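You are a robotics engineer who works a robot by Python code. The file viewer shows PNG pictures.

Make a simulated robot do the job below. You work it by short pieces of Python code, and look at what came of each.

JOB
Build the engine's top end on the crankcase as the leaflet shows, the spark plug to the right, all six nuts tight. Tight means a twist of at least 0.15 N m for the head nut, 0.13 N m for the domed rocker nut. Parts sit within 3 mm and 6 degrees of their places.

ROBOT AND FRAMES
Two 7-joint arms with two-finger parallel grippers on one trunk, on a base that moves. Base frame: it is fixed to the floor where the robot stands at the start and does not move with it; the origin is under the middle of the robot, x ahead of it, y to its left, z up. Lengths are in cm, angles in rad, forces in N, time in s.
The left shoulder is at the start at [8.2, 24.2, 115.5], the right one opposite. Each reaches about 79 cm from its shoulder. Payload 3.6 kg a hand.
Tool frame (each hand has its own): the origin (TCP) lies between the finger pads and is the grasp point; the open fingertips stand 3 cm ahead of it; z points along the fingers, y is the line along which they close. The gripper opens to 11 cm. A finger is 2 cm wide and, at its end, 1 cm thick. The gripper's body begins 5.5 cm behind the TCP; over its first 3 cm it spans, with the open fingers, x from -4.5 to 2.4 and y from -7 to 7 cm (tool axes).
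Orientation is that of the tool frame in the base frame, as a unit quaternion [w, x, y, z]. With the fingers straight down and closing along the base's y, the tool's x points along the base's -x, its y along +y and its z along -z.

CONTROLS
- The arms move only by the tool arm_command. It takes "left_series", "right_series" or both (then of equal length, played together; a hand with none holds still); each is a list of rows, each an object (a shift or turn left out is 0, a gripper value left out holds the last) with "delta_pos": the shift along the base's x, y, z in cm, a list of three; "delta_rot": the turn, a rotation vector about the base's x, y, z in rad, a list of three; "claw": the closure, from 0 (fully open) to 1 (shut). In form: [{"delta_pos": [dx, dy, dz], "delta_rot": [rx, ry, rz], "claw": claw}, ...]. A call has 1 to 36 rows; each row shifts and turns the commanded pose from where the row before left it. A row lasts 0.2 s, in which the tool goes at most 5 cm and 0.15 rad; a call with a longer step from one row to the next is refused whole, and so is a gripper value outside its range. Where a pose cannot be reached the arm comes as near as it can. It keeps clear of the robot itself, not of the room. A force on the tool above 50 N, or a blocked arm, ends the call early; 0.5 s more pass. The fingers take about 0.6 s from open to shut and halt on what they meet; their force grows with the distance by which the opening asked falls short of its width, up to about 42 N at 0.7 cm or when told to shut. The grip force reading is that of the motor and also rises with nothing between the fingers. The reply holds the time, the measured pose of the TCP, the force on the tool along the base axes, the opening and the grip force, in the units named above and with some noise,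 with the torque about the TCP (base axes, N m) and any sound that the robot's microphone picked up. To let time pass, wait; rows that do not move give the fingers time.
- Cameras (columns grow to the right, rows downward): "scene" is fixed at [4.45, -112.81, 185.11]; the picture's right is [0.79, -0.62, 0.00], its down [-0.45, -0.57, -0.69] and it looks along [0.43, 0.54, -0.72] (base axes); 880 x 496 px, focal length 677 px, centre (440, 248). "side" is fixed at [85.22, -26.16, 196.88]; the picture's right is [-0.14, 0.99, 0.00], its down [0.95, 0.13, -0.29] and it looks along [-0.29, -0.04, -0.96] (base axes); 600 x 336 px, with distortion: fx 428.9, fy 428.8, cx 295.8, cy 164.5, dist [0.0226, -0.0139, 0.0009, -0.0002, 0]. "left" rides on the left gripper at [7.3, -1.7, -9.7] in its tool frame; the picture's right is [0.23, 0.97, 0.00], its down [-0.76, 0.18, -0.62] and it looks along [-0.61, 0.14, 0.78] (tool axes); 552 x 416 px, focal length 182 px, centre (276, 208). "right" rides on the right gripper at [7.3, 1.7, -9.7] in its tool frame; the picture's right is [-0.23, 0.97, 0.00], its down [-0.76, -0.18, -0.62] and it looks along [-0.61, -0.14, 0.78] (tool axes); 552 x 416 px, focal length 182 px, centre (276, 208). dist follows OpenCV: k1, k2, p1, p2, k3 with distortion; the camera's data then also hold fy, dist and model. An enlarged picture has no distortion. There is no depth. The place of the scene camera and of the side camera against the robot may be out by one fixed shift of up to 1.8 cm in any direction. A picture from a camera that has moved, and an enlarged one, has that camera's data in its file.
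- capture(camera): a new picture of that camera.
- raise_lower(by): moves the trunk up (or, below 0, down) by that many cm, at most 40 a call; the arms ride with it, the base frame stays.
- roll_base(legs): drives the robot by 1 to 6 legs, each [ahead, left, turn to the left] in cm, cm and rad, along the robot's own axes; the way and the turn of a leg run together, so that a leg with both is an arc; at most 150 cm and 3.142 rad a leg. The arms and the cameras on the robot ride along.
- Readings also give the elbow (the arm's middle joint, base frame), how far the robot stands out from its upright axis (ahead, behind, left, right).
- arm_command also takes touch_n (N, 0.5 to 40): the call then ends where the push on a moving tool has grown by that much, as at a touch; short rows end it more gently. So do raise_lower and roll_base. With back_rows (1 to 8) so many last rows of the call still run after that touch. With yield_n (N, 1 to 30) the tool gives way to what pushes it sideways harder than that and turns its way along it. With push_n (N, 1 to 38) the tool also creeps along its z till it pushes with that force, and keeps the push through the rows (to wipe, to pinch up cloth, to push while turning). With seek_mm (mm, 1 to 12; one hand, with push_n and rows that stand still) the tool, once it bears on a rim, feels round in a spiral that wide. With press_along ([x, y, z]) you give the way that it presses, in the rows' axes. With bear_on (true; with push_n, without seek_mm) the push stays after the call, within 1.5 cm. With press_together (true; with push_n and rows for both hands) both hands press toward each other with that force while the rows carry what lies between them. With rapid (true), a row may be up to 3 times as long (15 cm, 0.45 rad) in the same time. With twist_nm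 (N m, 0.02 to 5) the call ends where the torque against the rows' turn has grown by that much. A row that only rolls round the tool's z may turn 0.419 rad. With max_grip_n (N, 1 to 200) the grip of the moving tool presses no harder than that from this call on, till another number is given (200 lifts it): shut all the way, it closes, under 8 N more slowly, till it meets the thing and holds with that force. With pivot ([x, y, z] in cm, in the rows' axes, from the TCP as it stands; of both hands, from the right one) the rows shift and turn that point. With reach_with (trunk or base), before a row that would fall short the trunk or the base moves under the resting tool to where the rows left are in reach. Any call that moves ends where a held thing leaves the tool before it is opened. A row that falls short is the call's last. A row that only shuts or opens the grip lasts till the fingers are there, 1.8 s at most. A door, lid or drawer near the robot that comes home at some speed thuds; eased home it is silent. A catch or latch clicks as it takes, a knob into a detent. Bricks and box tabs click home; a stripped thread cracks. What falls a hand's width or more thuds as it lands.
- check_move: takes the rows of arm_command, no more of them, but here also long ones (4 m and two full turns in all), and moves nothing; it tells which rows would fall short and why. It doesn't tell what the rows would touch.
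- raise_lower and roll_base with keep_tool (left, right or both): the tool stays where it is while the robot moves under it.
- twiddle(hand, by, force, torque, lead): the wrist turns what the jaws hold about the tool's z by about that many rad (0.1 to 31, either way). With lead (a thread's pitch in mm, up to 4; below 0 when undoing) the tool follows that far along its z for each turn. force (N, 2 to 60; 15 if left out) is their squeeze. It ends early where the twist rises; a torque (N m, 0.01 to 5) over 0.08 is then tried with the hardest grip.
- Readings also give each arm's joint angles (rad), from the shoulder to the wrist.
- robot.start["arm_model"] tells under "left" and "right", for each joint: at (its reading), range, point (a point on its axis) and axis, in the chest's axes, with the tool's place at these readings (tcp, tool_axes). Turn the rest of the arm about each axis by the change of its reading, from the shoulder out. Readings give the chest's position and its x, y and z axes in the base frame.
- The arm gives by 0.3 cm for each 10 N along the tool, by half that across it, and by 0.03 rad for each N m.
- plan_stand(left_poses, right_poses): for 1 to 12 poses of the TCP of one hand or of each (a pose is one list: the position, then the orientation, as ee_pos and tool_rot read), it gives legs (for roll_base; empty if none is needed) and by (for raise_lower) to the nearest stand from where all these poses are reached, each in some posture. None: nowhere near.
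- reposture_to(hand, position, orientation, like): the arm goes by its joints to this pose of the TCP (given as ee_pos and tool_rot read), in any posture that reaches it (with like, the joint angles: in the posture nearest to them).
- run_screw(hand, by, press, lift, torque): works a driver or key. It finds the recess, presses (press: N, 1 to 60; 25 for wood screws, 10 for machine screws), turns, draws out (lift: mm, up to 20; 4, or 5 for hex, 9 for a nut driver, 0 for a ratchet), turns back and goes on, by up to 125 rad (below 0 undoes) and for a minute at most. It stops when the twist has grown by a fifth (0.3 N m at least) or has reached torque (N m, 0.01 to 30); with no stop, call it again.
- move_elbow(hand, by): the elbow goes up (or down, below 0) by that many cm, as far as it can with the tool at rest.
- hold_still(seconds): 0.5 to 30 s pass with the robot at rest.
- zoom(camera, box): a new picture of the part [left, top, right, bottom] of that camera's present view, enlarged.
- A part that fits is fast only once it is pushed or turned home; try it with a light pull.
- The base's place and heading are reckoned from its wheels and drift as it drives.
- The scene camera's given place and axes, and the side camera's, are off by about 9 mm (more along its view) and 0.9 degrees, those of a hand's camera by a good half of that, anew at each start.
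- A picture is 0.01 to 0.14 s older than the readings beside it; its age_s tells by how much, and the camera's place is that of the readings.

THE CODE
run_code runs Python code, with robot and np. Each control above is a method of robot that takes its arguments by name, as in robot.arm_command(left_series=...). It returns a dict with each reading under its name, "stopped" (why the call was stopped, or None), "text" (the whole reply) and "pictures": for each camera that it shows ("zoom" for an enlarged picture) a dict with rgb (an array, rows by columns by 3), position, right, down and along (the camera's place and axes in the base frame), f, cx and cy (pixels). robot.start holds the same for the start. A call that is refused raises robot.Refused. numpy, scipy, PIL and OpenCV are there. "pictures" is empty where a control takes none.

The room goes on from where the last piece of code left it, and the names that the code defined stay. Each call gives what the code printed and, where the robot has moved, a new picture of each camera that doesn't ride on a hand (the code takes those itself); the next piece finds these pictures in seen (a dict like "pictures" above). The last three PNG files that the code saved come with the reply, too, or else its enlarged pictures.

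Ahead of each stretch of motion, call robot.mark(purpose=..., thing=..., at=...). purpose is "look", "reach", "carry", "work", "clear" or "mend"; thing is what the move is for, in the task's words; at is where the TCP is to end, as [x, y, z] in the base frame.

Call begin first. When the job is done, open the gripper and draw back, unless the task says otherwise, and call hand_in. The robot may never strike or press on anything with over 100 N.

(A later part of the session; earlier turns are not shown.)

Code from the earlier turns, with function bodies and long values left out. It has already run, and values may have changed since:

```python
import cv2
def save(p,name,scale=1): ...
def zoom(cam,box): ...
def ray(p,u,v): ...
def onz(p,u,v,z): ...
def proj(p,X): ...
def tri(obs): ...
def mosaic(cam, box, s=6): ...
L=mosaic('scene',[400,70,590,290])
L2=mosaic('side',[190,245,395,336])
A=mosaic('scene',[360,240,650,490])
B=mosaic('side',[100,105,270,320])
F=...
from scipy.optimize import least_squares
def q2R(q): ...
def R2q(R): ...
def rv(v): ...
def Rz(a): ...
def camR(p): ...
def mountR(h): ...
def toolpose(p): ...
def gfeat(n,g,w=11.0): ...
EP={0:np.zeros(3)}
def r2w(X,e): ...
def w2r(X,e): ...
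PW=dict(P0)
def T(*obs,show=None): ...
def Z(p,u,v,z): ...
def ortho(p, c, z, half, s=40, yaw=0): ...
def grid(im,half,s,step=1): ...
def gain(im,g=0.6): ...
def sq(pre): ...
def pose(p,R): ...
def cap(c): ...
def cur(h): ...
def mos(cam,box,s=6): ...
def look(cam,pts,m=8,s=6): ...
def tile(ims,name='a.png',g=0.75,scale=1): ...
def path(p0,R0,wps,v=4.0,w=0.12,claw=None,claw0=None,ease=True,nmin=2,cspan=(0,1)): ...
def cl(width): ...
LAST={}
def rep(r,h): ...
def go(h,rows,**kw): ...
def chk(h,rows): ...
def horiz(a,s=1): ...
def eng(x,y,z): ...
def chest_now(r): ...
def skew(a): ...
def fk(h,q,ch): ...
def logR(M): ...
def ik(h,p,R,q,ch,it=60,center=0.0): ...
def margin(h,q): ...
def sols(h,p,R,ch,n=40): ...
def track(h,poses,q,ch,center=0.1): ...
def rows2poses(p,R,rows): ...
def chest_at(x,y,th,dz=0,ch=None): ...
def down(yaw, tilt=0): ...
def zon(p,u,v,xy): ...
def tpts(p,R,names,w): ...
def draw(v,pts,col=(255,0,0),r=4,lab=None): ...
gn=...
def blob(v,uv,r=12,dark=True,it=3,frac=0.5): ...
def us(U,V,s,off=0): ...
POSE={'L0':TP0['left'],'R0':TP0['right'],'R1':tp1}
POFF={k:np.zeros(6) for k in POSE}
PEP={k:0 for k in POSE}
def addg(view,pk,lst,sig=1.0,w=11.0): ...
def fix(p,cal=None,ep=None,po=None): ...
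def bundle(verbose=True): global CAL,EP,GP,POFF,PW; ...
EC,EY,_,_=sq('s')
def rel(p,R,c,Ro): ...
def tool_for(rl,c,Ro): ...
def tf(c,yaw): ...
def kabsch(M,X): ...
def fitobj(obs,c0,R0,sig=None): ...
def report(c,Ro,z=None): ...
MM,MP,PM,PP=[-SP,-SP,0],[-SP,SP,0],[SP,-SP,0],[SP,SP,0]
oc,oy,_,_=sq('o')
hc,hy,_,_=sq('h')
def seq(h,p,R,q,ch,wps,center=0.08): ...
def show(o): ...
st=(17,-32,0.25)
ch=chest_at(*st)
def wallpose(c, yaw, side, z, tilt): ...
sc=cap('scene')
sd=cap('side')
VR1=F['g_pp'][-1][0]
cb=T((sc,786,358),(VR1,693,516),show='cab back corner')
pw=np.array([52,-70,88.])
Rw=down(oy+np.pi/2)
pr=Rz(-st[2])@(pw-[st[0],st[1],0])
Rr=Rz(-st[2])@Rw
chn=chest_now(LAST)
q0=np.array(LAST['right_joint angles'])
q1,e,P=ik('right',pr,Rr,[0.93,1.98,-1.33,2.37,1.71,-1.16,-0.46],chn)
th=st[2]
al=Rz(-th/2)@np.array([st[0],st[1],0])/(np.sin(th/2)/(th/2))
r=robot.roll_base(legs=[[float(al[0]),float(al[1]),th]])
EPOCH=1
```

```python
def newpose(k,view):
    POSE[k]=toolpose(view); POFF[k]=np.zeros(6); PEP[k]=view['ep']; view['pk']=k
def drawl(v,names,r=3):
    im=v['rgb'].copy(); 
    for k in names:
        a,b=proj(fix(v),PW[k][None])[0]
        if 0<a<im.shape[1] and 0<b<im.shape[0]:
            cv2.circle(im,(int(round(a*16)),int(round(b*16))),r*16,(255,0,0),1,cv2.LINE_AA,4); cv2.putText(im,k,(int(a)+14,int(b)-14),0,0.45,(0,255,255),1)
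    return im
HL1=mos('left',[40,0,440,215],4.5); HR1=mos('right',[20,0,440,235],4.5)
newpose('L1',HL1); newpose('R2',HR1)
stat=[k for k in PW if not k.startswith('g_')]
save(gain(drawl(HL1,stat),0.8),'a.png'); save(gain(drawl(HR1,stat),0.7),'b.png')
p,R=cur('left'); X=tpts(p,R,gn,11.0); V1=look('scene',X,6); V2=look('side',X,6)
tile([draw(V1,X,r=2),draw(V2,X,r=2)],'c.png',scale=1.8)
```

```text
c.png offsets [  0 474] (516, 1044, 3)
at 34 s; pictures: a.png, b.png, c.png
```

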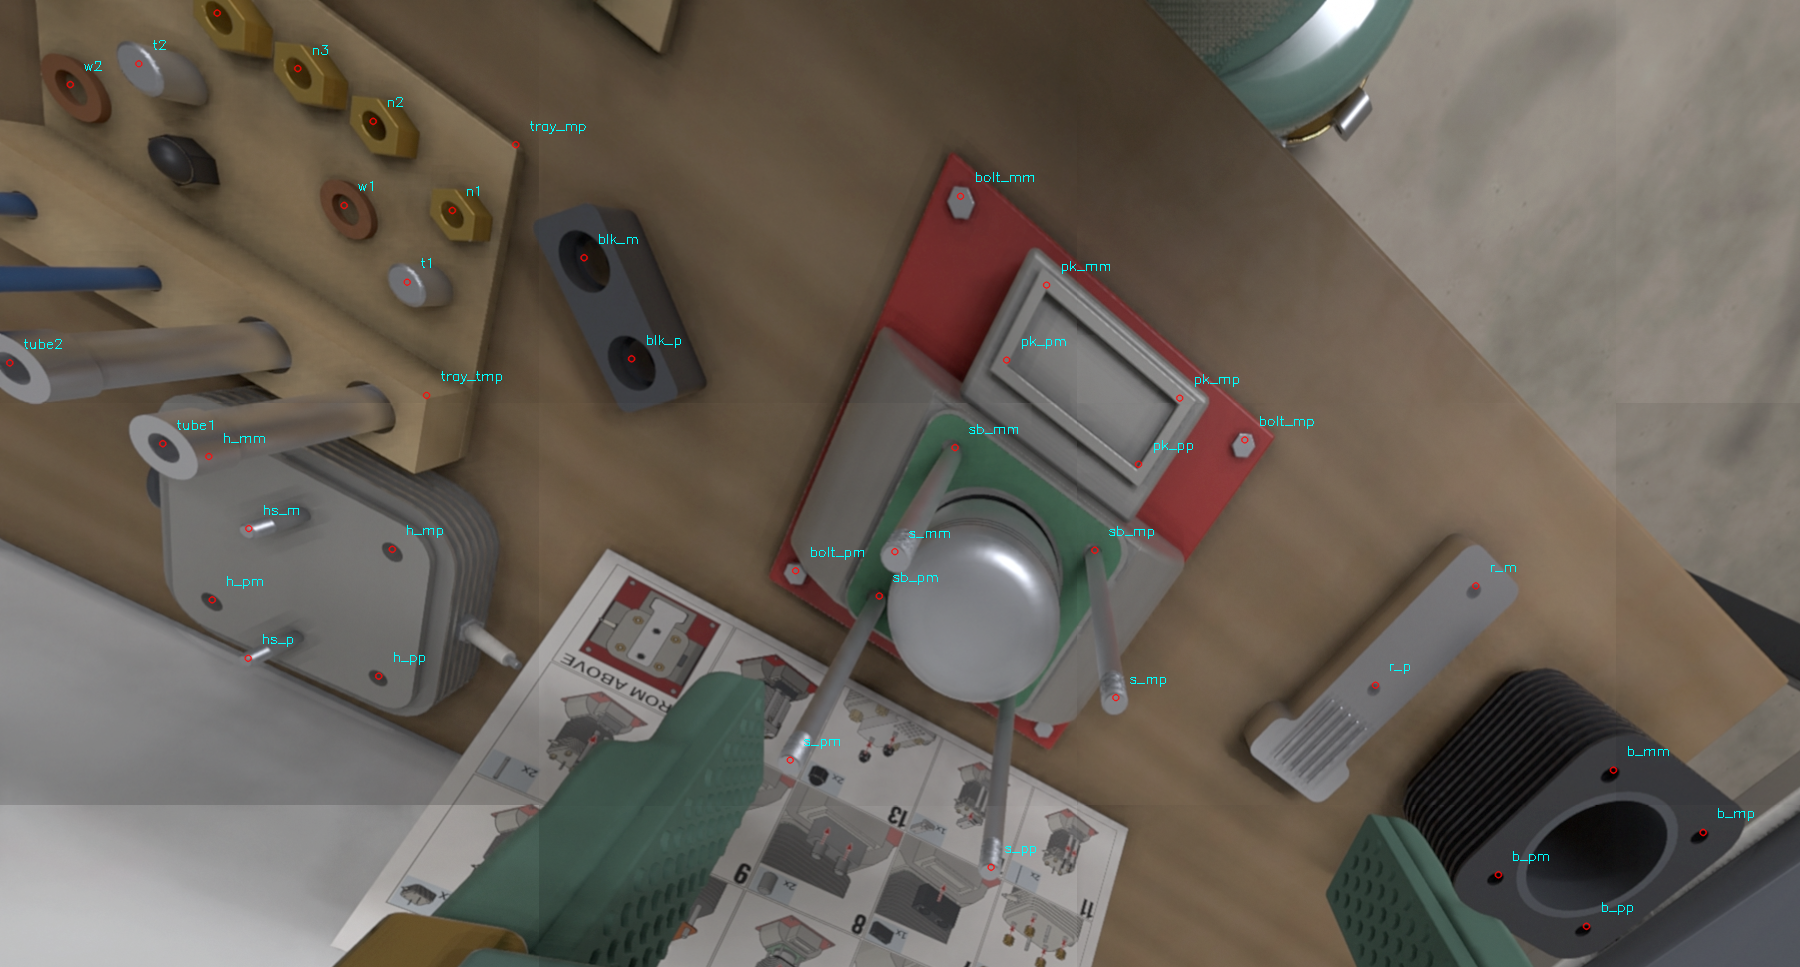

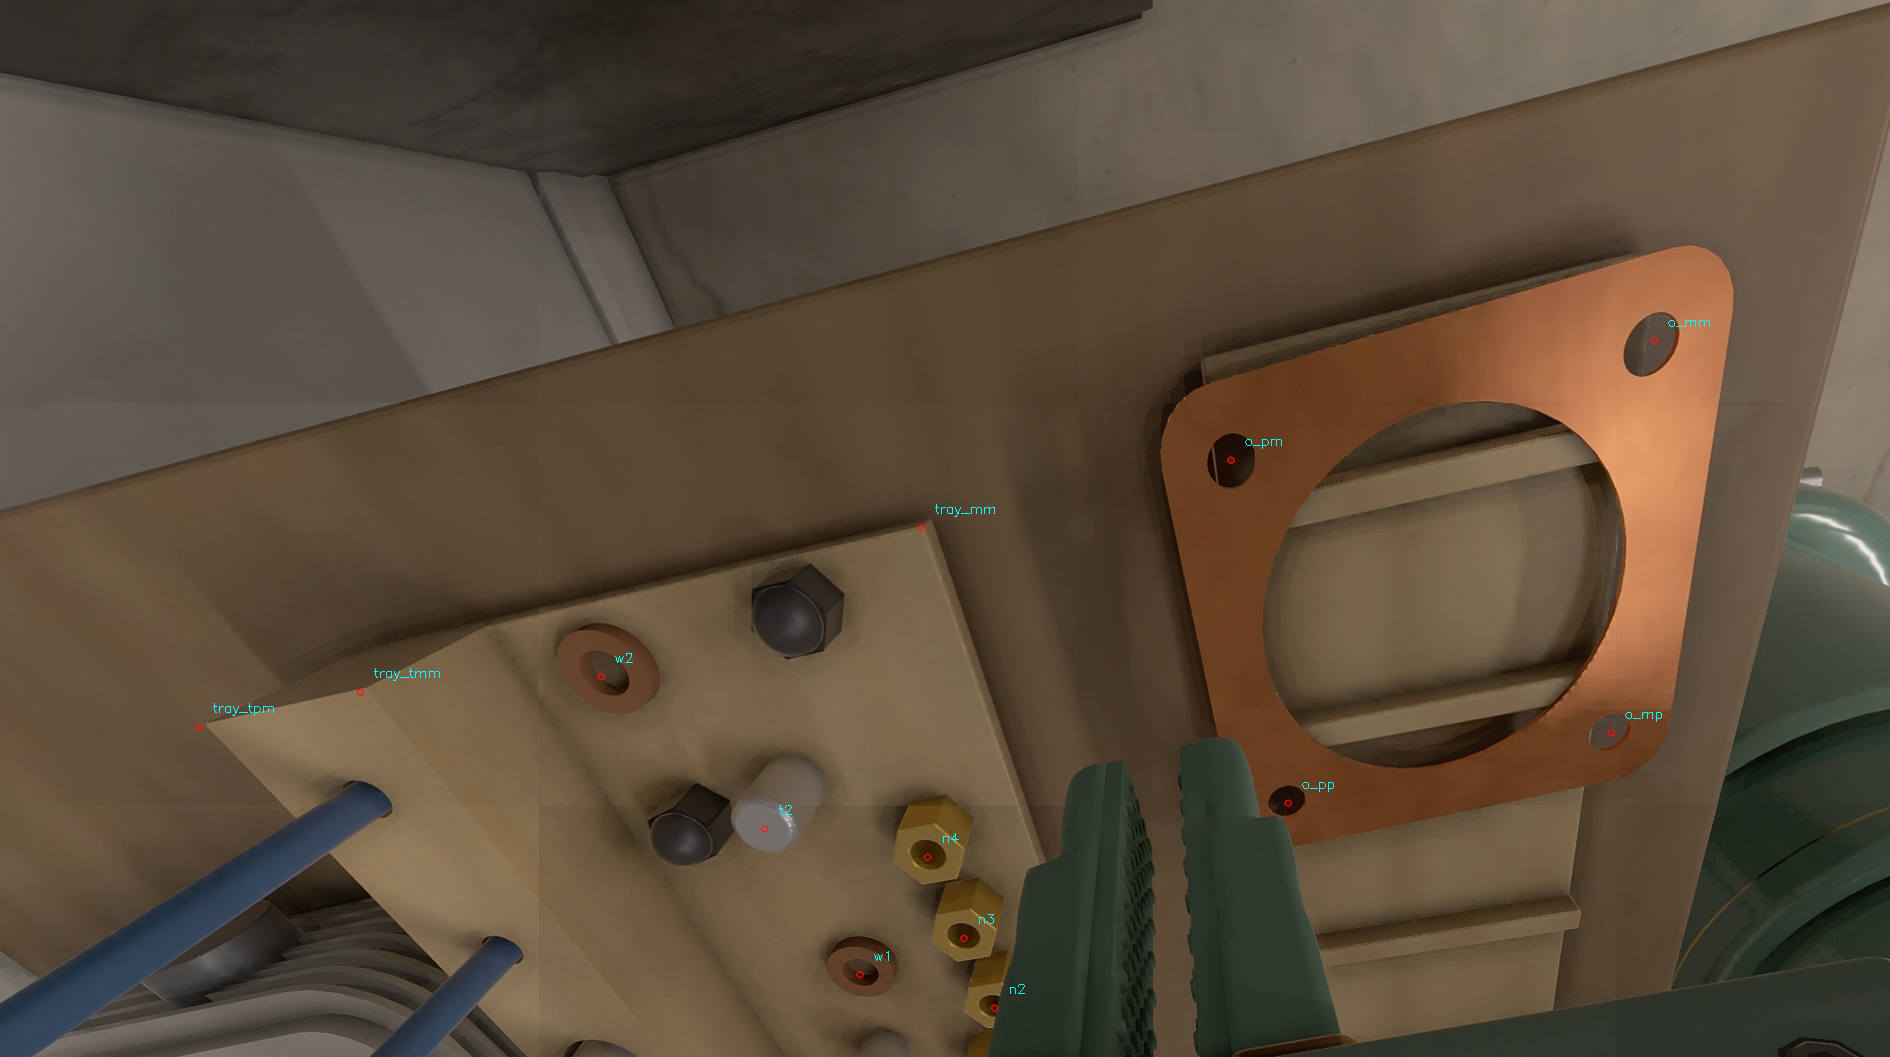

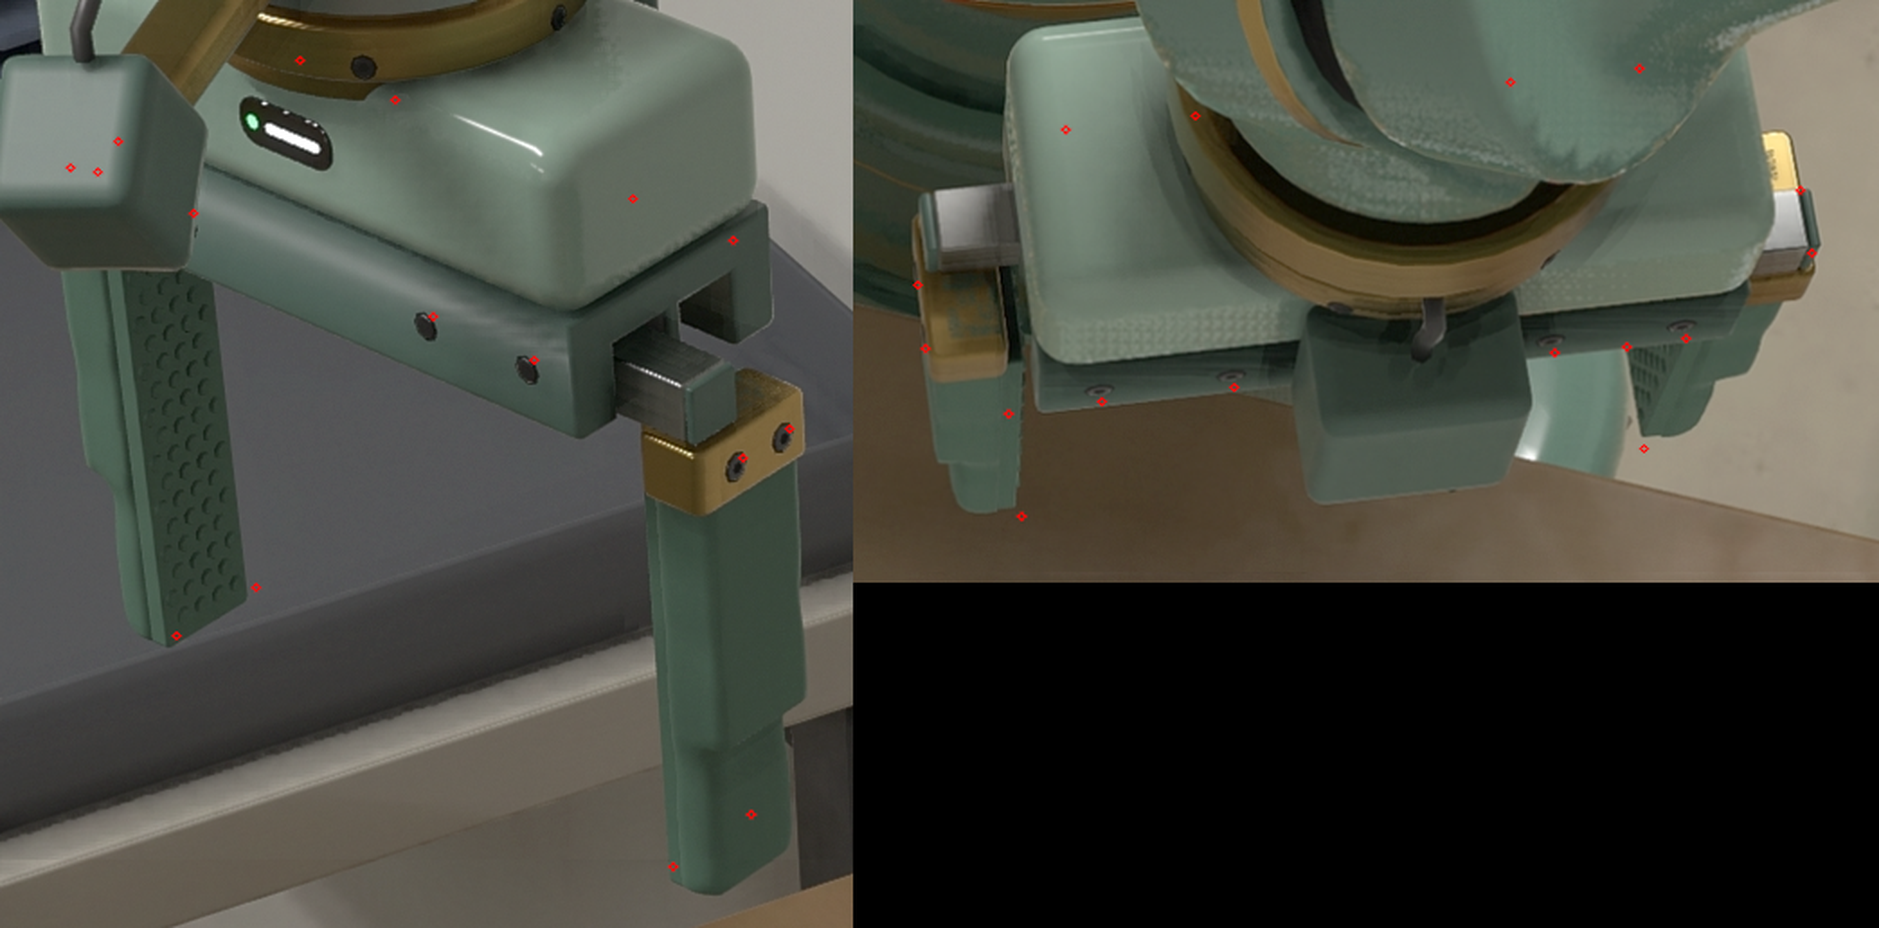

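```python
HL1['sig']=1.3; HR1['sig']=1.5
for k,uv in {'bolt_mm':(961,203),'bolt_mp':(1243,446),'bolt_pm':(795,575),'pk_mm':(1046,291),'pk_mp':(1178,403),'pk_pp':(1137,469),'pk_pm':(1006,365),'s_mm':(894,560),'s_mp':(1114,703),'s_pm':(788,767),'s_pp':(989,872),'r_m':(1474,591),'r_p':(1374,689),'b_mm':(1610,774),'b_mp':(1700,836),'b_pm':(1495,878),'b_pp':(1583,930),'blk_m':(584,261),'blk_p':(632,362),'n1':(452,214),'n2':(374,125),'n3':(297,71),'t1':(406,285),'t2':(137,66),'w1':(344,208),'w2':(70,88),'tube1':(163,446),'h_mp':(392,552),'h_pm':(212,602),'h_pp':(378,678),'hs_m':(247,530),'hs_p':(246,659)}.items(): F[k].append((HL1,)+uv)
for k,uv in {'o_mm':(1651,344),'o_pm':(1231,461),'o_mp':(1609,732),'o_pp':(1287,801),'w2':(605,672),'w1':(860,971),'n4':(927,855),'n3':(964,936),'t2':(763,827)}.items(): F[k].append((HR1,)+uv)
addg(V1,'L1',[(n,)+us(U,V,1.8) for n,U,V in[(('sc',1,-1),426,326),(('sc',1,-2),527,370),(('gb',1,-1),735,467),(('gb',-1,-1),782,437),(('tip',1,1),169,646),(('tip',-1,1),247,598)]])
addg(V2,'L1',[(n,)+us(U,V,1.8,474) for n,U,V in[(('sc',-1,-2),1099,392),(('sc',-1,-1),1231,377),(('sc',-1,1),1550,342),(('sc',-1,2),1682,327)]])
PSIG=[0.06,0.001]; s=bundle()
EC,EY,_,_=sq('s'); oc,oy,_,_=sq('o'); hc,hy,_,_=sq('h'); bc,by_,_,_=sq('b')
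for p_ in('o','s','b','h','pk'): print(p_,sq(p_))
print({k:PW[k].round(2) for k in('n1','n2','n3','n4','t1','t2','w1','w2','tube1','tube2','rod1','rod2','blk_m','blk_p','r_m','r_p','hs_m','hs_p','tray_mm','sb_mm')})
```

```text
rms 0.544 cost 89.4
scene [ 0.566  0.162 -2.077] [ 0.484  0.388 -0.331]
side [-0.84   0.183 -0.171] [-0.086 -0.224  0.141]
left [-0.306  0.417 -0.642] [-0.416  0.488 -0.047]
right [-0.204  0.392  0.163] [ 0.24  -0.151  0.596]
L0 [ 0.001 -0.002  0.011] [-0.002 -0.022  0.01 ]
R0 [ 0.046  0.077 -0.019] [0.019 0.025 0.011]
R1 [-0.047 -0.064 -0.   ] [ 0.002 -0.01  -0.008]
L1 [-0.014 -0.012 -0.06 ] [-0.     0.014 -0.01 ]
R2 [0.014 0.012 0.07 ] [ 0.    -0.01   0.001]
grip [ 2.299  4.578  2.512 -6.315  0.547  1.625 -4.786  0.958] ep {0: array([0., 0., 0.]), 1: array([-0.163, -0.046,  0.003])}
[('L0', 'n1', array([-2.4,  2.4]))]
o (array([ 45.153, -68.34 ,  76.202]), np.float64(-0.06590553453447429), np.float64(9.142069810178164), np.float64(9.169435670184996))
s (array([ 65.047, -24.736, 104.001]), np.float64(-0.10669962569924674), np.float64(9.160245251404069), np.float64(9.148161910117258))
b (array([61.114, 19.127, 87.182]), np.float64(-0.04163347312806831), np.float64(9.142813765161243), np.float64(9.14604819840648))
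h (array([ 85.213, -61.612,  80.233]), np.float64(-0.07684362811165776), np.float64(9.17363414418053), np.float64(9.172191334107659))
pk (array([ 53.959, -23.542,  81.756]), np.float64(-0.10776710173488052), np.float64(3.6784056830353156), np.float64(8.472487370854529))
{'n1': array([ 63.26, -56.04,  76.8 ]), 'n2': array([ 61.44, -59.62,  76.8 ]), 'n3': array([ 61.07, -62.79,  76.81]), 'n4': array([ 60.75, -65.97,  76.81]), 't1': array([ 67.28, -57.52,  77.78]), 't2': array([ 64.17, -68.72,  77.79]), 'w1': array([ 65.91, -61.65,  75.61]), 'w2': array([ 67.06, -73.37,  75.61]), 'tube1': array([ 73.59, -58.26,  93.04]), 'tube2': array([ 73.03, -63.25,  93.06]), 'rod1': array([ 72.46, -68.16,  94.77]), 'rod2': array([ 71.95, -73.1 ,  94.78]), 'blk_m': array([ 61.66, -48.91,  79.01]), 'blk_p': array([ 64.92, -46.02,  79.04]), 'r_m': array([52.44,  4.49, 77.21]), 'r_p': array([60.71,  3.18, 77.21]), 'hs_m': array([ 80.99, -61.24,  84.52]), 'hs_p': array([ 89.35, -61.88,  84.51]), 'tray_mm': array([ 57.21, -73.96,  74.95]), 'sb_mm': array([ 60.  , -28.77,  82.91])}
at 34 s; pictures: none, as the robot has not moved
```

```python
def chw():
    c,R=chest_now(LAST); e=EP[EPOCH]; return r2w(c,e),Rz(e[2])@R
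def sim(h,rows,center=0.03):
    p,R=cur(h); qs,es,El=track(h,rows2poses(p,R,rows),LAST[h+'_joint angles'],chw(),center); print('model: err %.2f margin %.2f'%(es.max(),min(margin(h,x) for x in qs)),qs[-1].round(2))
def ok(h,rows):
    t=robot.check_move(**{h+'_series':rows})['text']
    if not t.startswith('every'): print(len(rows),t)
    return t.startswith('every')
def mark(purpose,thing,at): robot.mark(purpose=purpose,thing=thing,at=[float(x) for x in w2r(at,EP[EPOCH])])
Rb=down(by_+np.pi/2,np.radians(7)); patch=bc+Rz(by_)@np.array([-5.87,0,-2.1]); pb=patch-0.9*Rb[:,2]
p,R=cur('left')
rows=path(p,R,[([55.5,0,114],down(0.95,0.07)),(pb+[0,-1.5,12],Rb),(pb+[0,0,6],Rb)],v=4.2,claw=cl(5.4),claw0=0,cspan=(0,0.6))
sim('left',rows)
if ok('left',rows):
    mark('reach','cylinder barrel',pb); go('left',rows)
    p,R=cur('left'); print(p,pb+[0,0,6],np.degrees(logR(R@Rb.T)))
    Xw=np.array([PW[k] for k in('b_mm','b_mp','b_pm','b_pp')]); V3=look('left',Xw,40,3); tile([draw(V3,Xw)],g=0.55)
```

```text
model: err 0.00 margin 0.48 [ 1.94  1.13 -1.96  1.74 -2.14  1.65 -1.75]
t 37.4 stopped None | pos [55.44, 19.46, 91.98] F [-0.5, 0.1, 0.2] M [-0.02, 0.0, -0.02] w 5.39 0.1 j [1.965, 1.131, -2.002, 1.749, -2.129, 1.628, -1.733] elbow [27.96, 23.87, 117.61]
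   > left joints allow a turn about the tool's z of: [1.222, -4.887]
[55.2   19.072 91.966] [55.245 19.262 91.975] [ 0.17  -0.072 -0.169]
a.png offsets [0] (624, 660, 3)
at 37 s; pictures: scene, side, a.png
```

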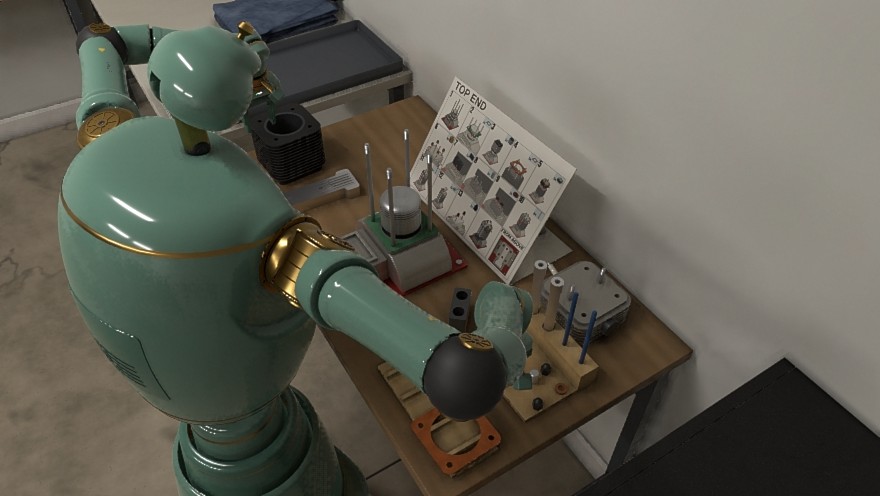

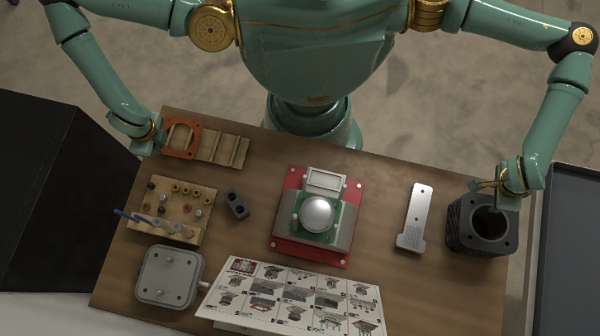

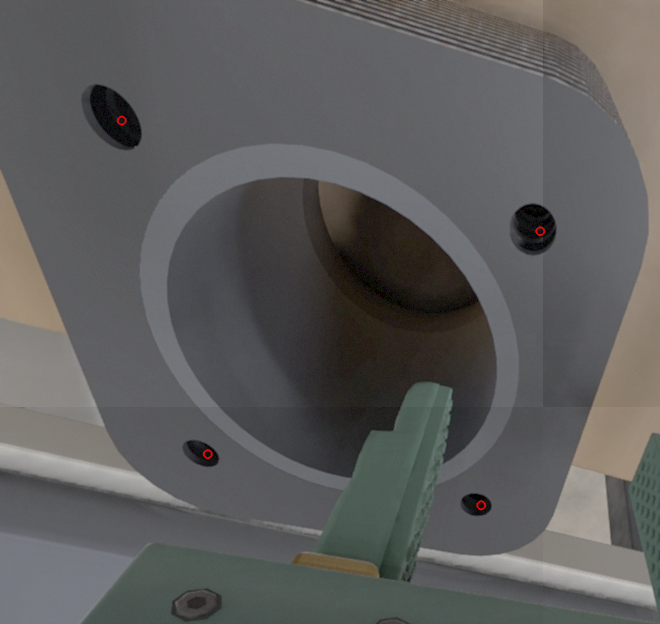

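```python
c,Ro=fitobj([(V3,m,a,b) for m,a,b in((PM,112,117),(MM,533,229),(PP,201,453),(MP,476,504))],bc,Rz(by_),sig=[1,1,0.1,0.001,0.001,0.02]); print(c,bc,np.degrees(logR(Ro)),np.degrees(by_))
yb=logR(Ro)[2]; Rb=down(yb+np.pi/2,np.radians(7)); pb=c+Rz(yb)@np.array([-5.85,0,-2.1])-0.9*Rb[:,2]
p,R=cur('left')
r=go('left',path(p,R,[(pb+[0,0,3.5],Rb),(pb,Rb)],v=1.8))
if r['stopped'] is None: r=go('left',[{'claw':1.0}])
p,R=cur('left'); Xw=np.array([c+Ro@np.array(m) for m in(MM,MP,PM,PP)]); V3=look('left',Xw,25,3); tile([draw(V3,Xw)],g=0.55)
```

```text
fit resid 0.5 0.15
[61.277 19.095 87.228] [61.114 19.127 87.182] [ 0.    -0.002 -2.415] -2.3854222967096397
t 39.2 stopped None | pos [55.76, 19.5, 85.93] F [0.1, -0.2, -0.2] M [0.0, -0.02, 0.01] w 5.39 0.1 j [1.813, 1.089, -1.997, 1.679, -2.133, 1.47, -1.662] elbow [28.94, 23.22, 115.26]
   > left joints allow a turn about the tool's z of: [1.396, -4.887]
t 39.7 stopped None | pos [55.67, 19.47, 86.06] F [-3.3, -1.3, 0.5] M [-0.12, -0.16, -0.12] w 3.08 41.5 j [1.812, 1.093, -1.993, 1.677, -2.122, 1.47, -1.669] elbow [29.05, 23.41, 115.1]
   > left joints allow a turn about the tool's z of: [1.396, -4.887]
a.png offsets [0] (633, 825, 3)
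at 40 s; pictures: scene, side, a.png
```

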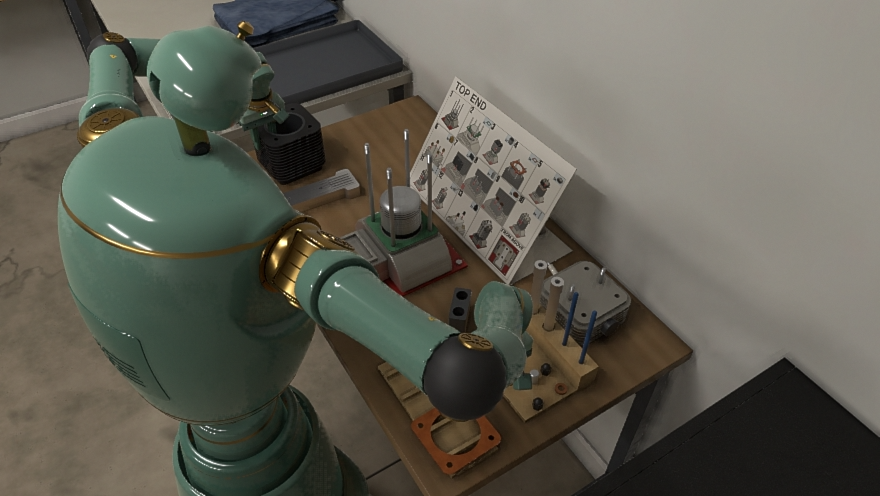

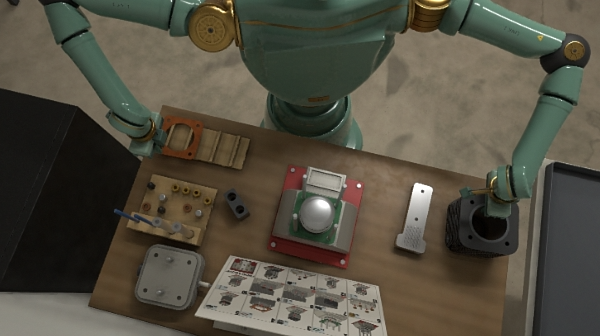

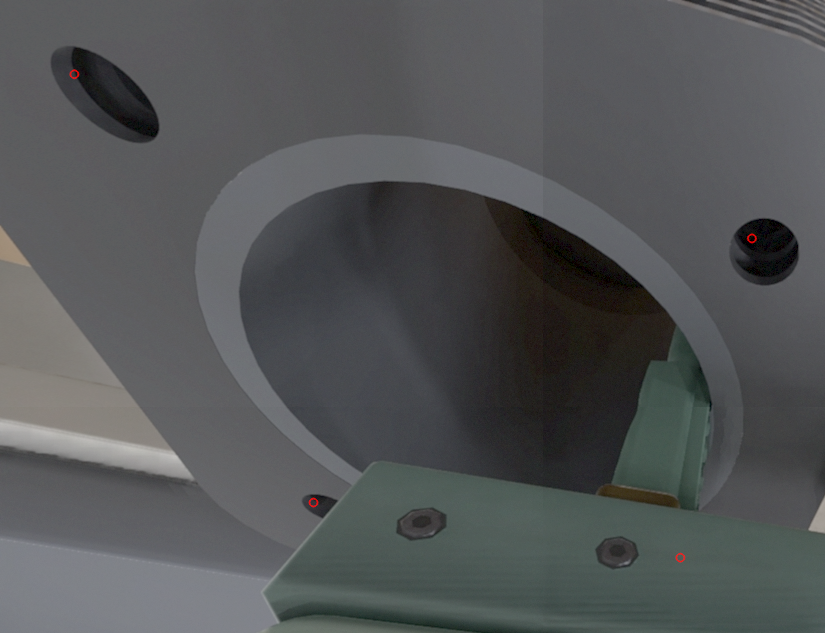

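```python
def circ(c,r,n=48,R=np.eye(3),a0=0,a1=2*np.pi):
    t=np.linspace(a0,a1,n,endpoint=False); 
    return np.array(c,float)+r*np.stack([np.cos(t),np.sin(t),0*t],1)@R.T, np.stack([-np.sin(t),np.cos(t),0*t],1)@R.T
def line(a,b,n=12):
    a=np.array(a,float);b=np.array(b,float); t=np.linspace(0,1,n)[:,None]; return a+(b-a)*t, np.tile((b-a)/np.linalg.norm(b-a),(n,1))
def cat(*cs): return np.vstack([c[0] for c in cs]),np.vstack([c[1] for c in cs])
from scipy.ndimage import map_coordinates, gaussian_filter
def edges(v,X,Tn,rng_=6,thr=2.0):
    if '_g' not in v: v['_g']=gaussian_filter(gain(v['rgb'],0.6).astype(np.float32),(0.9,0.9,0))
    f=fix(v); uv=proj(f,X); t=proj(f,X+0.01*Tn)-uv; t/=np.linalg.norm(t,axis=1)[:,None]+1e-9; n=np.stack([-t[:,1],t[:,0]],1)
    s=np.arange(-rng_-1,rng_+1.01,0.5); prof=0
    for o in(-1.5,0,1.5):
        P=uv[:,None]+n[:,None]*s[None,:,None]+t[:,None]*o
        prof=prof+np.stack([map_coordinates(v['_g'][...,k],[P[...,1],P[...,0]],order=1,mode='nearest') for k in range(3)],-1)/3
    g=np.linalg.norm(prof[:,2:]-prof[:,:-2],axis=-1); s=s[1:-1]
    i=(g*np.exp(-0.5*(s/(rng_*0.9))**2))[:,1:-1].argmax(1)+1; k=np.arange(len(i))
    a,b,c_=g[k,i-1],g[k,i],g[k,i+1]; d=s[i]+0.5*np.clip(0.5*(a-c_)/(a-2*b+c_-1e-9),-1,1)
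    H,W=v['rgb'].shape[:2]; good=(b>thr)&(b>=a)&(b>=c_)&(uv[:,0]>3)&(uv[:,0]<W-4)&(uv[:,1]>3)&(uv[:,1]<H-4)
    return uv+n*d[:,None],n,good
def efit(items,c0,R0,sig=(1,1,1,.1,.1,.1),rngs=(10,5,3,2),thr=2.0,quiet=False):
    """items: [(view,(points,tangents))]; edge-based rigid fit"""
    c,R=np.array(c0,float),R0; sig=np.array(sig,float); x=np.zeros(6); fx=[fix(v) for v,_ in items]
    for rg in rngs:
        E=[edges(v,c+m[0]@R.T,m[1]@R.T,rg,thr) for v,m in items]
        def res(x):
            Rr=rv(x[3:])@R0
            return np.concatenate([(((proj(f,c0+x[:3]+m[0]@Rr.T)-e[0])*e[1]).sum(1))[e[2]] for f,(v,m),e in zip(fx,items,E)]+[np.repeat(x/sig,9)/3])
        s=least_squares(res,x,loss='cauchy',f_scale=max(0.6,rg/5),x_scale=[1,1,1,.1,.1,.1]); x=s.x; c,R=c0+x[:3],rv(x[3:])@R0
    r=s.fun[:-54]
    if not quiet: print('efit n',len(r),'inl %.2f'%(np.abs(r)<1).mean(),'med %.2f'%np.median(np.abs(r)))
    return c,R
def over(v,m,c,R,col=(255,0,0),im=None,r=1):
    im=v['rgb'].copy() if im is None else im
    for a,b in proj(fix(v),c+m[0]@R.T):
        if abs(a)<4000 and abs(b)<4000: cv2.circle(im,(int(round(a*16)),int(round(b*16))),r*12,col,-1,cv2.LINE_AA,4)
    return im
def holes(r,z=0,n=20): return cat(*[circ([m[0],m[1],z],r,n) for m in(MM,MP,PM,PP)])
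SP=4.575; MM,MP,PM,PP=[-SP,-SP,0],[-SP,SP,0],[SP,-SP,0],[SP,SP,0]
BARREL=cat(holes(0.55),circ([0,0,0],4.445,70),circ([0,0,0],5.06,70))
c1,R1_=fitobj([(V3,m,a,b) for m,a,b in((PM,105,94),(MM,764,251),(PP,325,507))],c,Ro,sig=[1,1,0.1,0.01,0.01,0.02])
c1,R1_=efit([(V3,BARREL)],c1,R1_); p,R=cur('left'); rl0=rel(p,R,c1,R1_); print('in tool',rl0[0],np.degrees(logR(R1_)))
mark('carry','cylinder barrel',eng(-5.85,0,95))
r=go('left',path(p,R,[(p+[0,0,4],R)],v=1.5))
p,R=cur('left'); V3=look('left',p+np.array([R@(rl0[0]+rl0[1]@np.array(m)) for m in(MM,MP,PM,PP)]),25,3)
c2,R2_=efit([(V3,BARREL)],p+R@rl0[0],R@rl0[1],rngs=(20,10,5,3,2)); rl=rel(p,R,c2,R2_); print('in tool',rl[0],np.degrees(logR(R2_)),'slip deg',np.degrees(logR(rl[1]@rl0[1].T)))
tile([over(V3,BARREL,c2,R2_)],g=0.55)
```

```text
fit resid 0.6 0.34
efit n 103 inl 0.96 med 0.17
in tool [-0.157 -5.841 -1.046] [-0.136  0.031 -2.346]
t 41.3 stopped None | pos [55.79, 19.75, 90.0] F [0.7, 0.0, -31.3] M [0.15, 1.65, 0.0] w 3.2 41.7 j [1.916, 1.086, -2.004, 1.682, -2.117, 1.639, -1.756] elbow [29.46, 23.41, 117.36]
   > left joints allow a turn about the tool's z of: [1.396, -4.887]
efit n 37 inl 0.84 med 0.39
in tool [-0.016 -5.959 -1.017] [ 4.819  6.519 -3.792] slip deg [-3.058 -4.648  1.999]
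a.png offsets [0] (615, 810, 3)
at 41 s; pictures: scene, side, a.png
```

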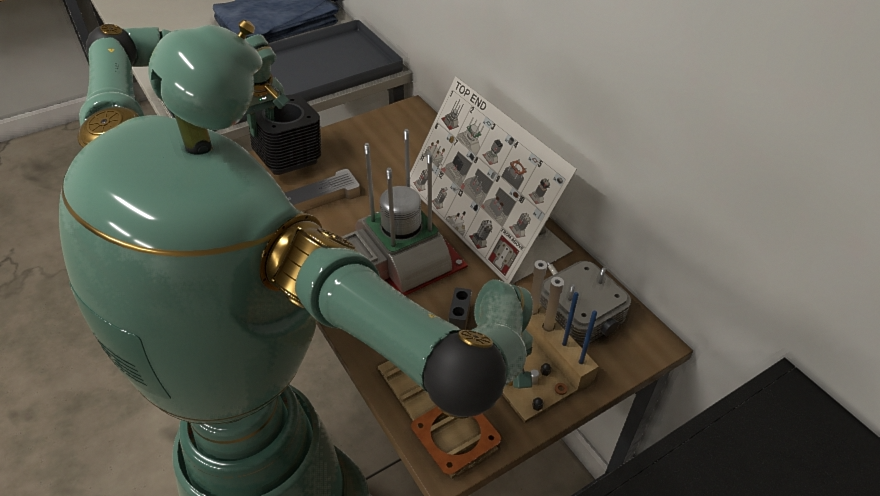

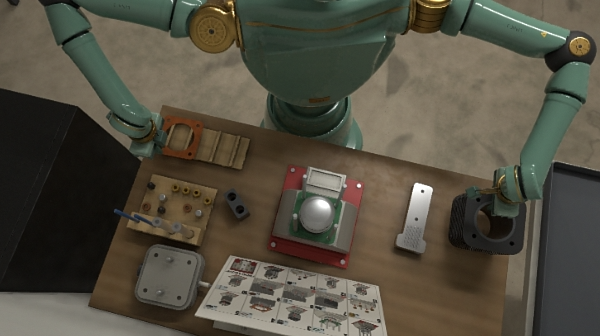

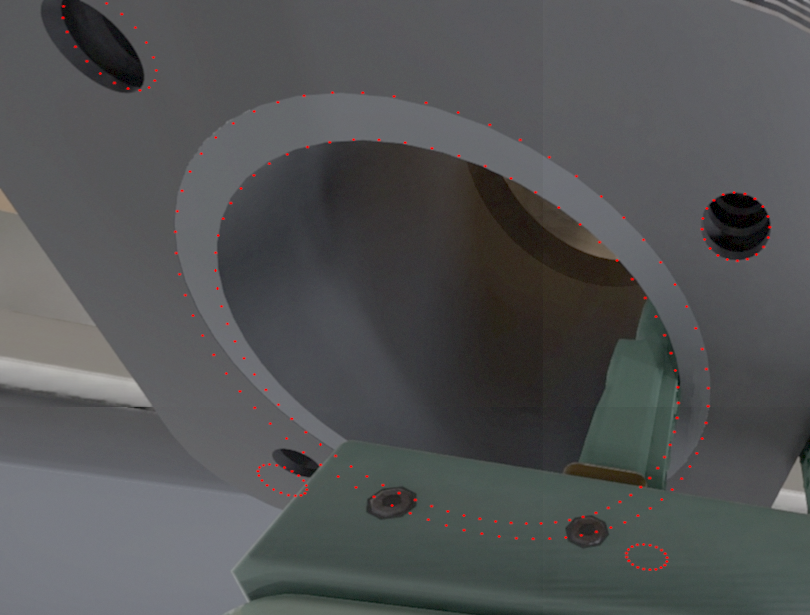

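```python
c2,R2_=fitobj([(V3,m,a,b) for m,a,b in((PM,93,42),(MM,736,227),(PP,296,462))],p+R@rl0[0],R@rl0[1],sig=[3,3,3,0.5,0.5,0.5])
c2,R2_=efit([(V3,BARREL)],c2,R2_,rngs=(8,4,3,2)); rl=rel(p,R,c2,R2_); print('in tool',rl[0],'world',c2,np.degrees(logR(R2_)),'slip deg (tool axes)',np.degrees(logR(rl[1]@rl0[1].T)),'hand',np.degrees(logR(R@Rb.T)))
pb_,Rb_=cur('left'); V3b=look('left',p+np.array([R@(rl0[0]+rl0[1]@np.array(m)) for m in(MM,MP,PM,PP)]),25,3)
c3,R3_=efit([(V3b,BARREL)],c2,R2_,rngs=(8,4,3,2)); rl3=rel(pb_,Rb_,c3,R3_); print('now',rl3[0],np.degrees(logR(rl3[1]@rl[1].T)))
Xb=np.array([c2+R2_@np.array([a,b,z]) for a in(-7.4,7.4) for b in(-7.4,7.4) for z in(0,-13)])
V1=look('scene',Xb,4); V2=look('side',Xb,4)
tile([over(V3b,BARREL,c3,R3_),over(V1,BARREL,c3,R3_),over(V2,BARREL,c3,R3_)],g=0.5)
```

```text
fit resid 0.1 0.04
efit n 106 inl 0.96 med 0.15
in tool [ 0.031 -5.937 -0.76 ] world [61.369 19.251 90.351] [-0.322  5.502 -3.516] slip deg (tool axes) [-1.961  0.474  1.726] hand [0.008 3.202 0.24 ]
efit n 107 inl 0.95 med 0.16
now [ 0.032 -5.936 -0.763] [-0.032  0.004 -0.025]
a.png offsets [   0  810 1362] (615, 1908, 3)
at 41 s; pictures: a.png
```

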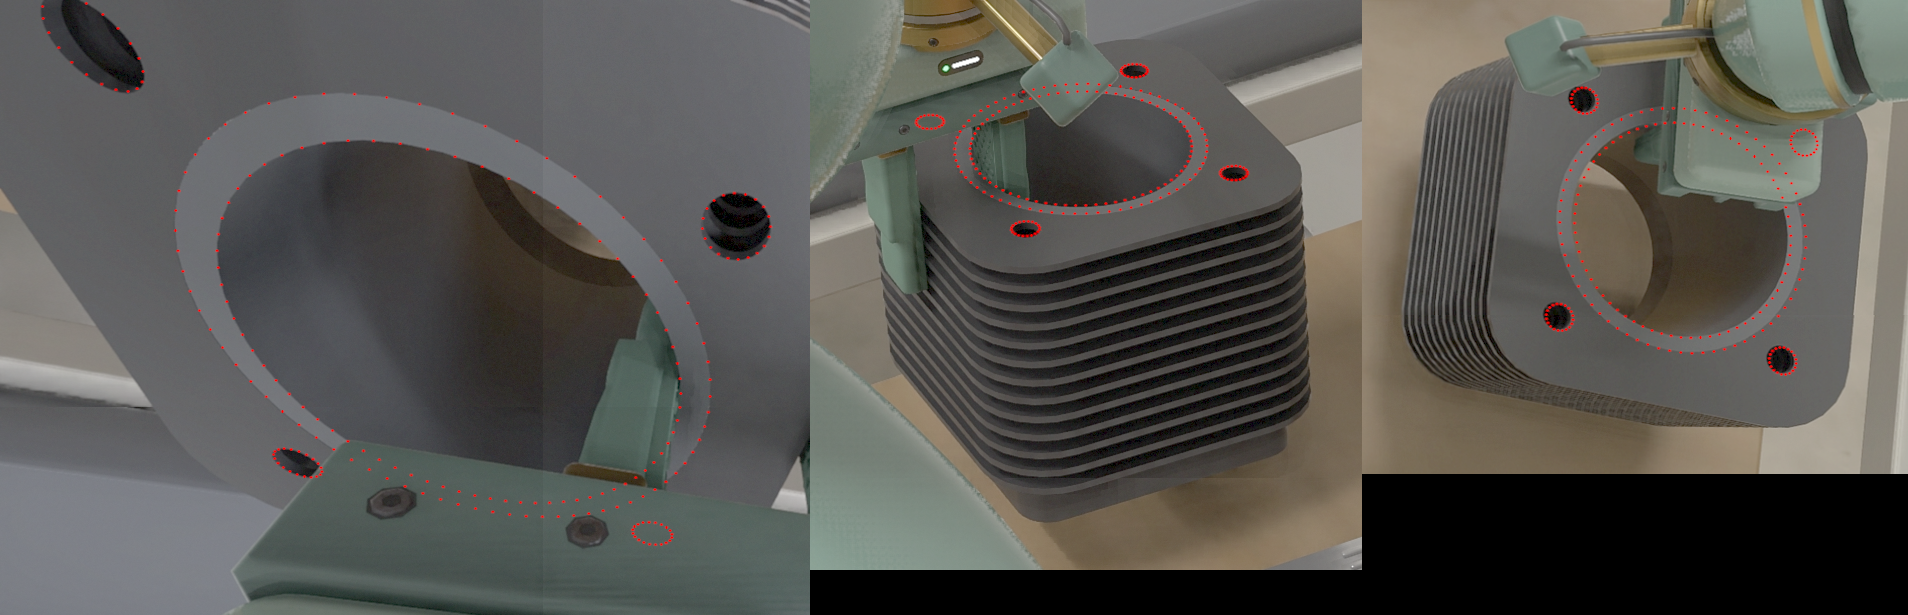

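```python
def objpath(h,rl,wps,**kw):
    p,R=cur(h); return path(p,R,[tool_for(rl,c_,R_) for c_,R_ in wps],**kw)
def barrel_in_hand(rl):
    p,R=cur('left'); v=look('left',p+np.array([R@(rl[0]+rl[1]@np.array(m)) for m in(MM,MP,PM,PP)]),25,3)
    c,Ro=efit([(v,BARREL)],p+R@rl[0],R@rl[1],rngs=(14,8,4,3,2)); n=rel(p,R,c,Ro)
    print('in tool',n[0],'moved',n[0]-rl[0],'slip deg',np.degrees(logR(n[1]@rl[1].T))); report(c,Ro); return n,v,c,Ro
rows=objpath('left',rl,[(c2+[0.3,-1.5,2.5],Rz(-0.075))],v=0.6,w=0.018)
print(len(rows)); r=go('left',rows)
rl1,V3,c,Ro=barrel_in_hand(rl); tile([over(V3,BARREL,c,Ro)],g=0.5,scale=0.7)
```

```text
8
t 43.4 stopped None | pos [55.95, 18.4, 91.81] F [-4.4, -1.3, -11.1] M [0.13, 0.09, -0.05] w 3.62 45.8 j [1.955, 1.171, -1.974, 1.834, -2.159, 1.538, -1.634] elbow [26.75, 24.21, 117.21]
   > left joints allow a turn about the tool's z of: [1.396, -5.061]
efit n 16 inl 0.88 med 0.32
in tool [ 0.103 -5.903 -0.935] moved [ 0.072  0.035 -0.175] slip deg [-1.296  0.124  0.808]
in engine frame [-8.031 41.927 93.465] rot deg [-0.13 -2.22  1.04]
a.png offsets [0] (639, 792, 3)
at 43 s; pictures: scene, side, a.png
```

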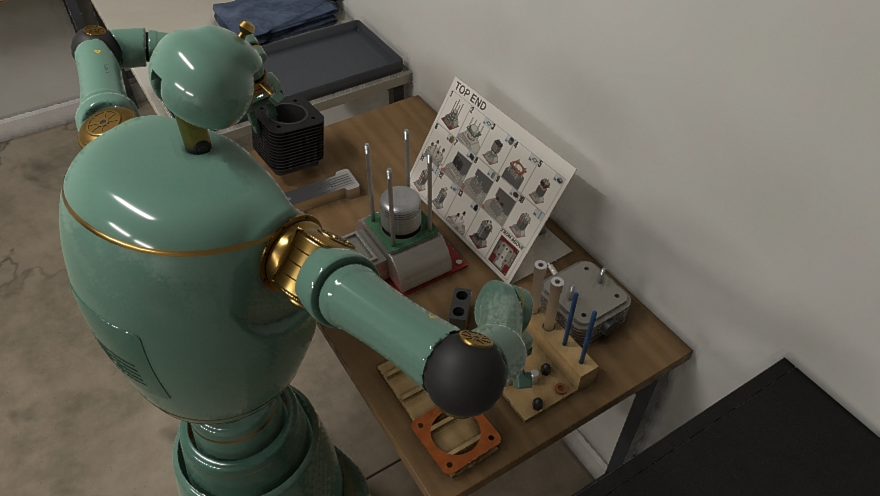

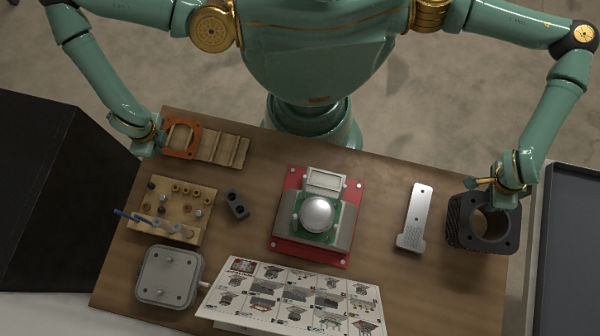

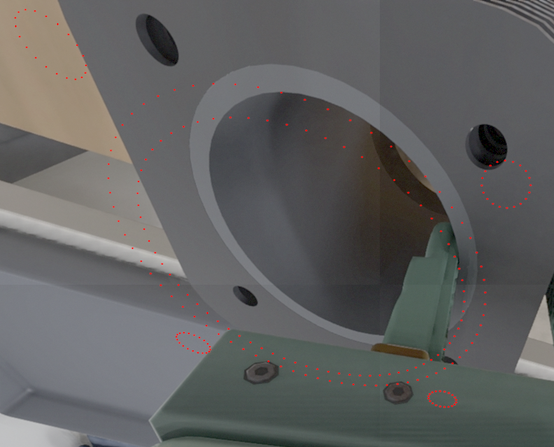

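```python
p,R=cur('left')
c2,R2_=fitobj([(V3,m)+us(a,b,0.7) for m,a,b in((PM,157,40),(MM,487,146),(PP,245,296))],p+R@rl[0],R@rl[1],sig=[3,3,3,0.5,0.5,0.5])
c2,R2_=efit([(V3,BARREL)],c2,R2_,rngs=(8,4,3,2)); rl2=rel(p,R,c2,R2_); print('in tool',rl2[0],'world',c2,np.degrees(logR(R2_)),'hand',p,np.degrees(logR(R@Rb.T)))
Xb=np.array([c2+R2_@np.array([a,b,z]) for a in(-7.4,7.4) for b in(-7.4,7.4) for z in(0,-13)])
print('bottom flange',np.array([c2+R2_@np.array([a,b,-13.05]) for a in(-6.2,6.2) for b in(-5,5)]))
V1=look('scene',Xb,10); V2=look('side',Xb,10)
tile([over(V1,BARREL,c2,R2_),over(V2,BARREL,c2,R2_)],g=0.5,scale=1.3)
```

```text
fit resid 0.8 0.26
efit n 143 inl 0.97 med 0.16
in tool [ 0.123 -6.079  1.616] world [61.978 18.079 90.963] [ 0.553  7.138 -1.791] hand [55.77  18.334 91.948] [-0.18  -5.903 -0.648]
bottom flange [[54.051 13.422 78.747]
 [54.369 23.417 78.824]
 [66.349 13.043 77.205]
 [66.667 23.038 77.282]]
a.png offsets [  0 618] (648, 1230, 3)
at 43 s; pictures: a.png
```

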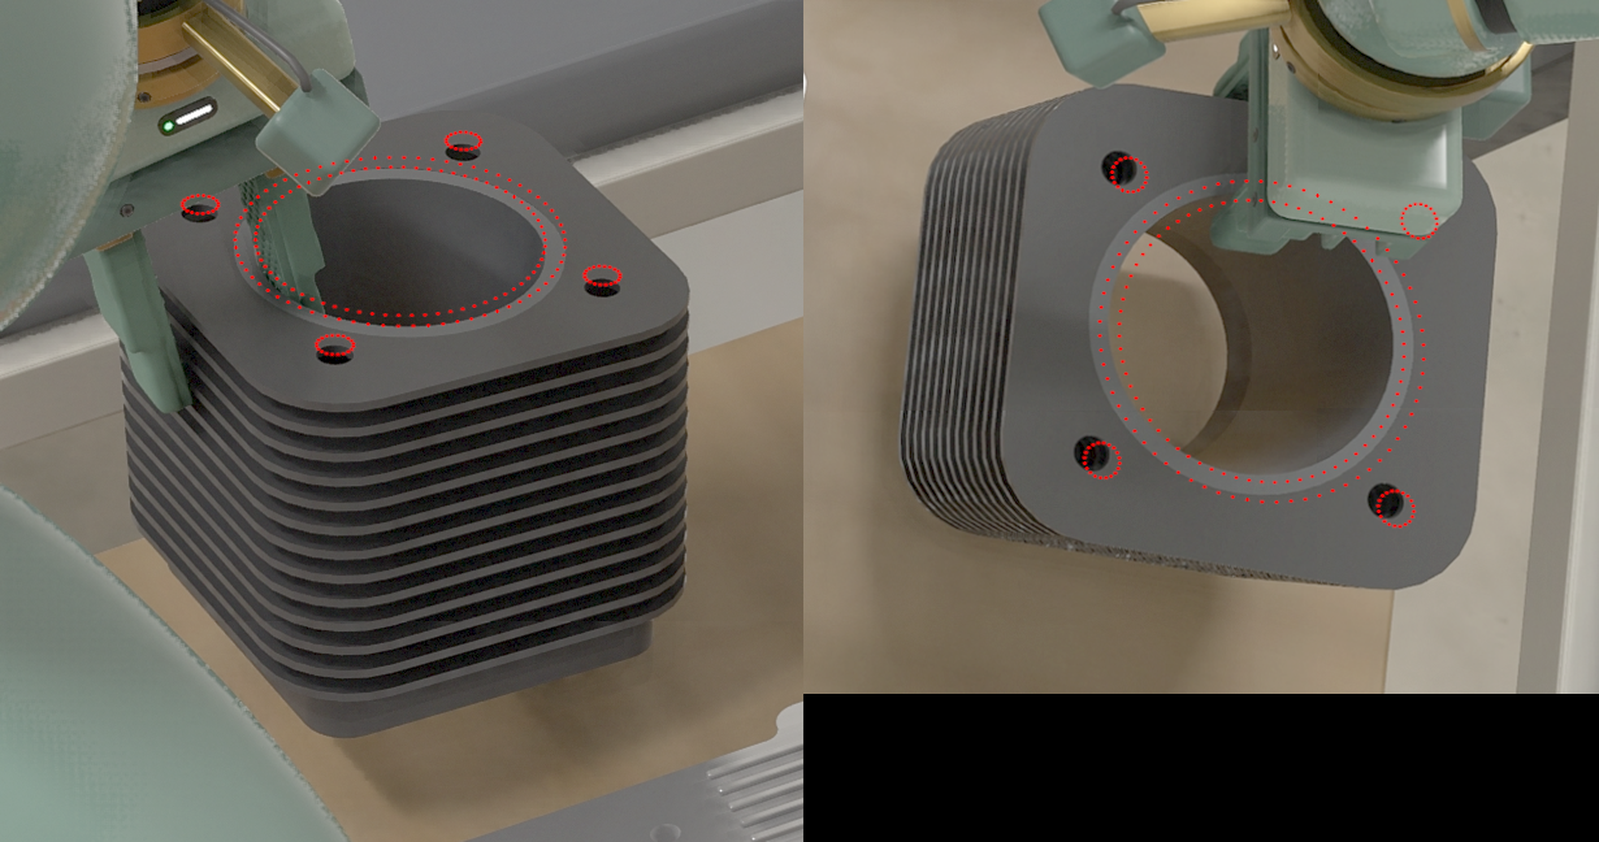

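```python
p,R=cur('left'); print(p,np.degrees(logR(R@Rb.T)))
V3=look('left',p+np.array([R@(rl2[0]+rl2[1]@np.array(m)) for m in(MM,MP,PM,PP)]),35,3)
V1=look('scene',Xb,10)
c3,R3_=efit([(V1,BARREL),(V2,BARREL)],c2+[-0.2,-0.2,-0.3],R2_,rngs=(8,5,3,2)); print(c3,np.degrees(logR(R3_)))
tile([over(V3,BARREL,p+R@rl2[0],R@rl2[1]),over(V1,BARREL,c3,R3_)],g=0.5)
```

```text
[55.77  18.334 91.948] [-0.18  -5.903 -0.648]
efit n 301 inl 0.98 med 0.21
[61.763 17.811 90.786] [ 0.787  7.866 -1.606]
a.png offsets [  0 681] (675, 1299, 3)
at 43 s; pictures: a.png
```

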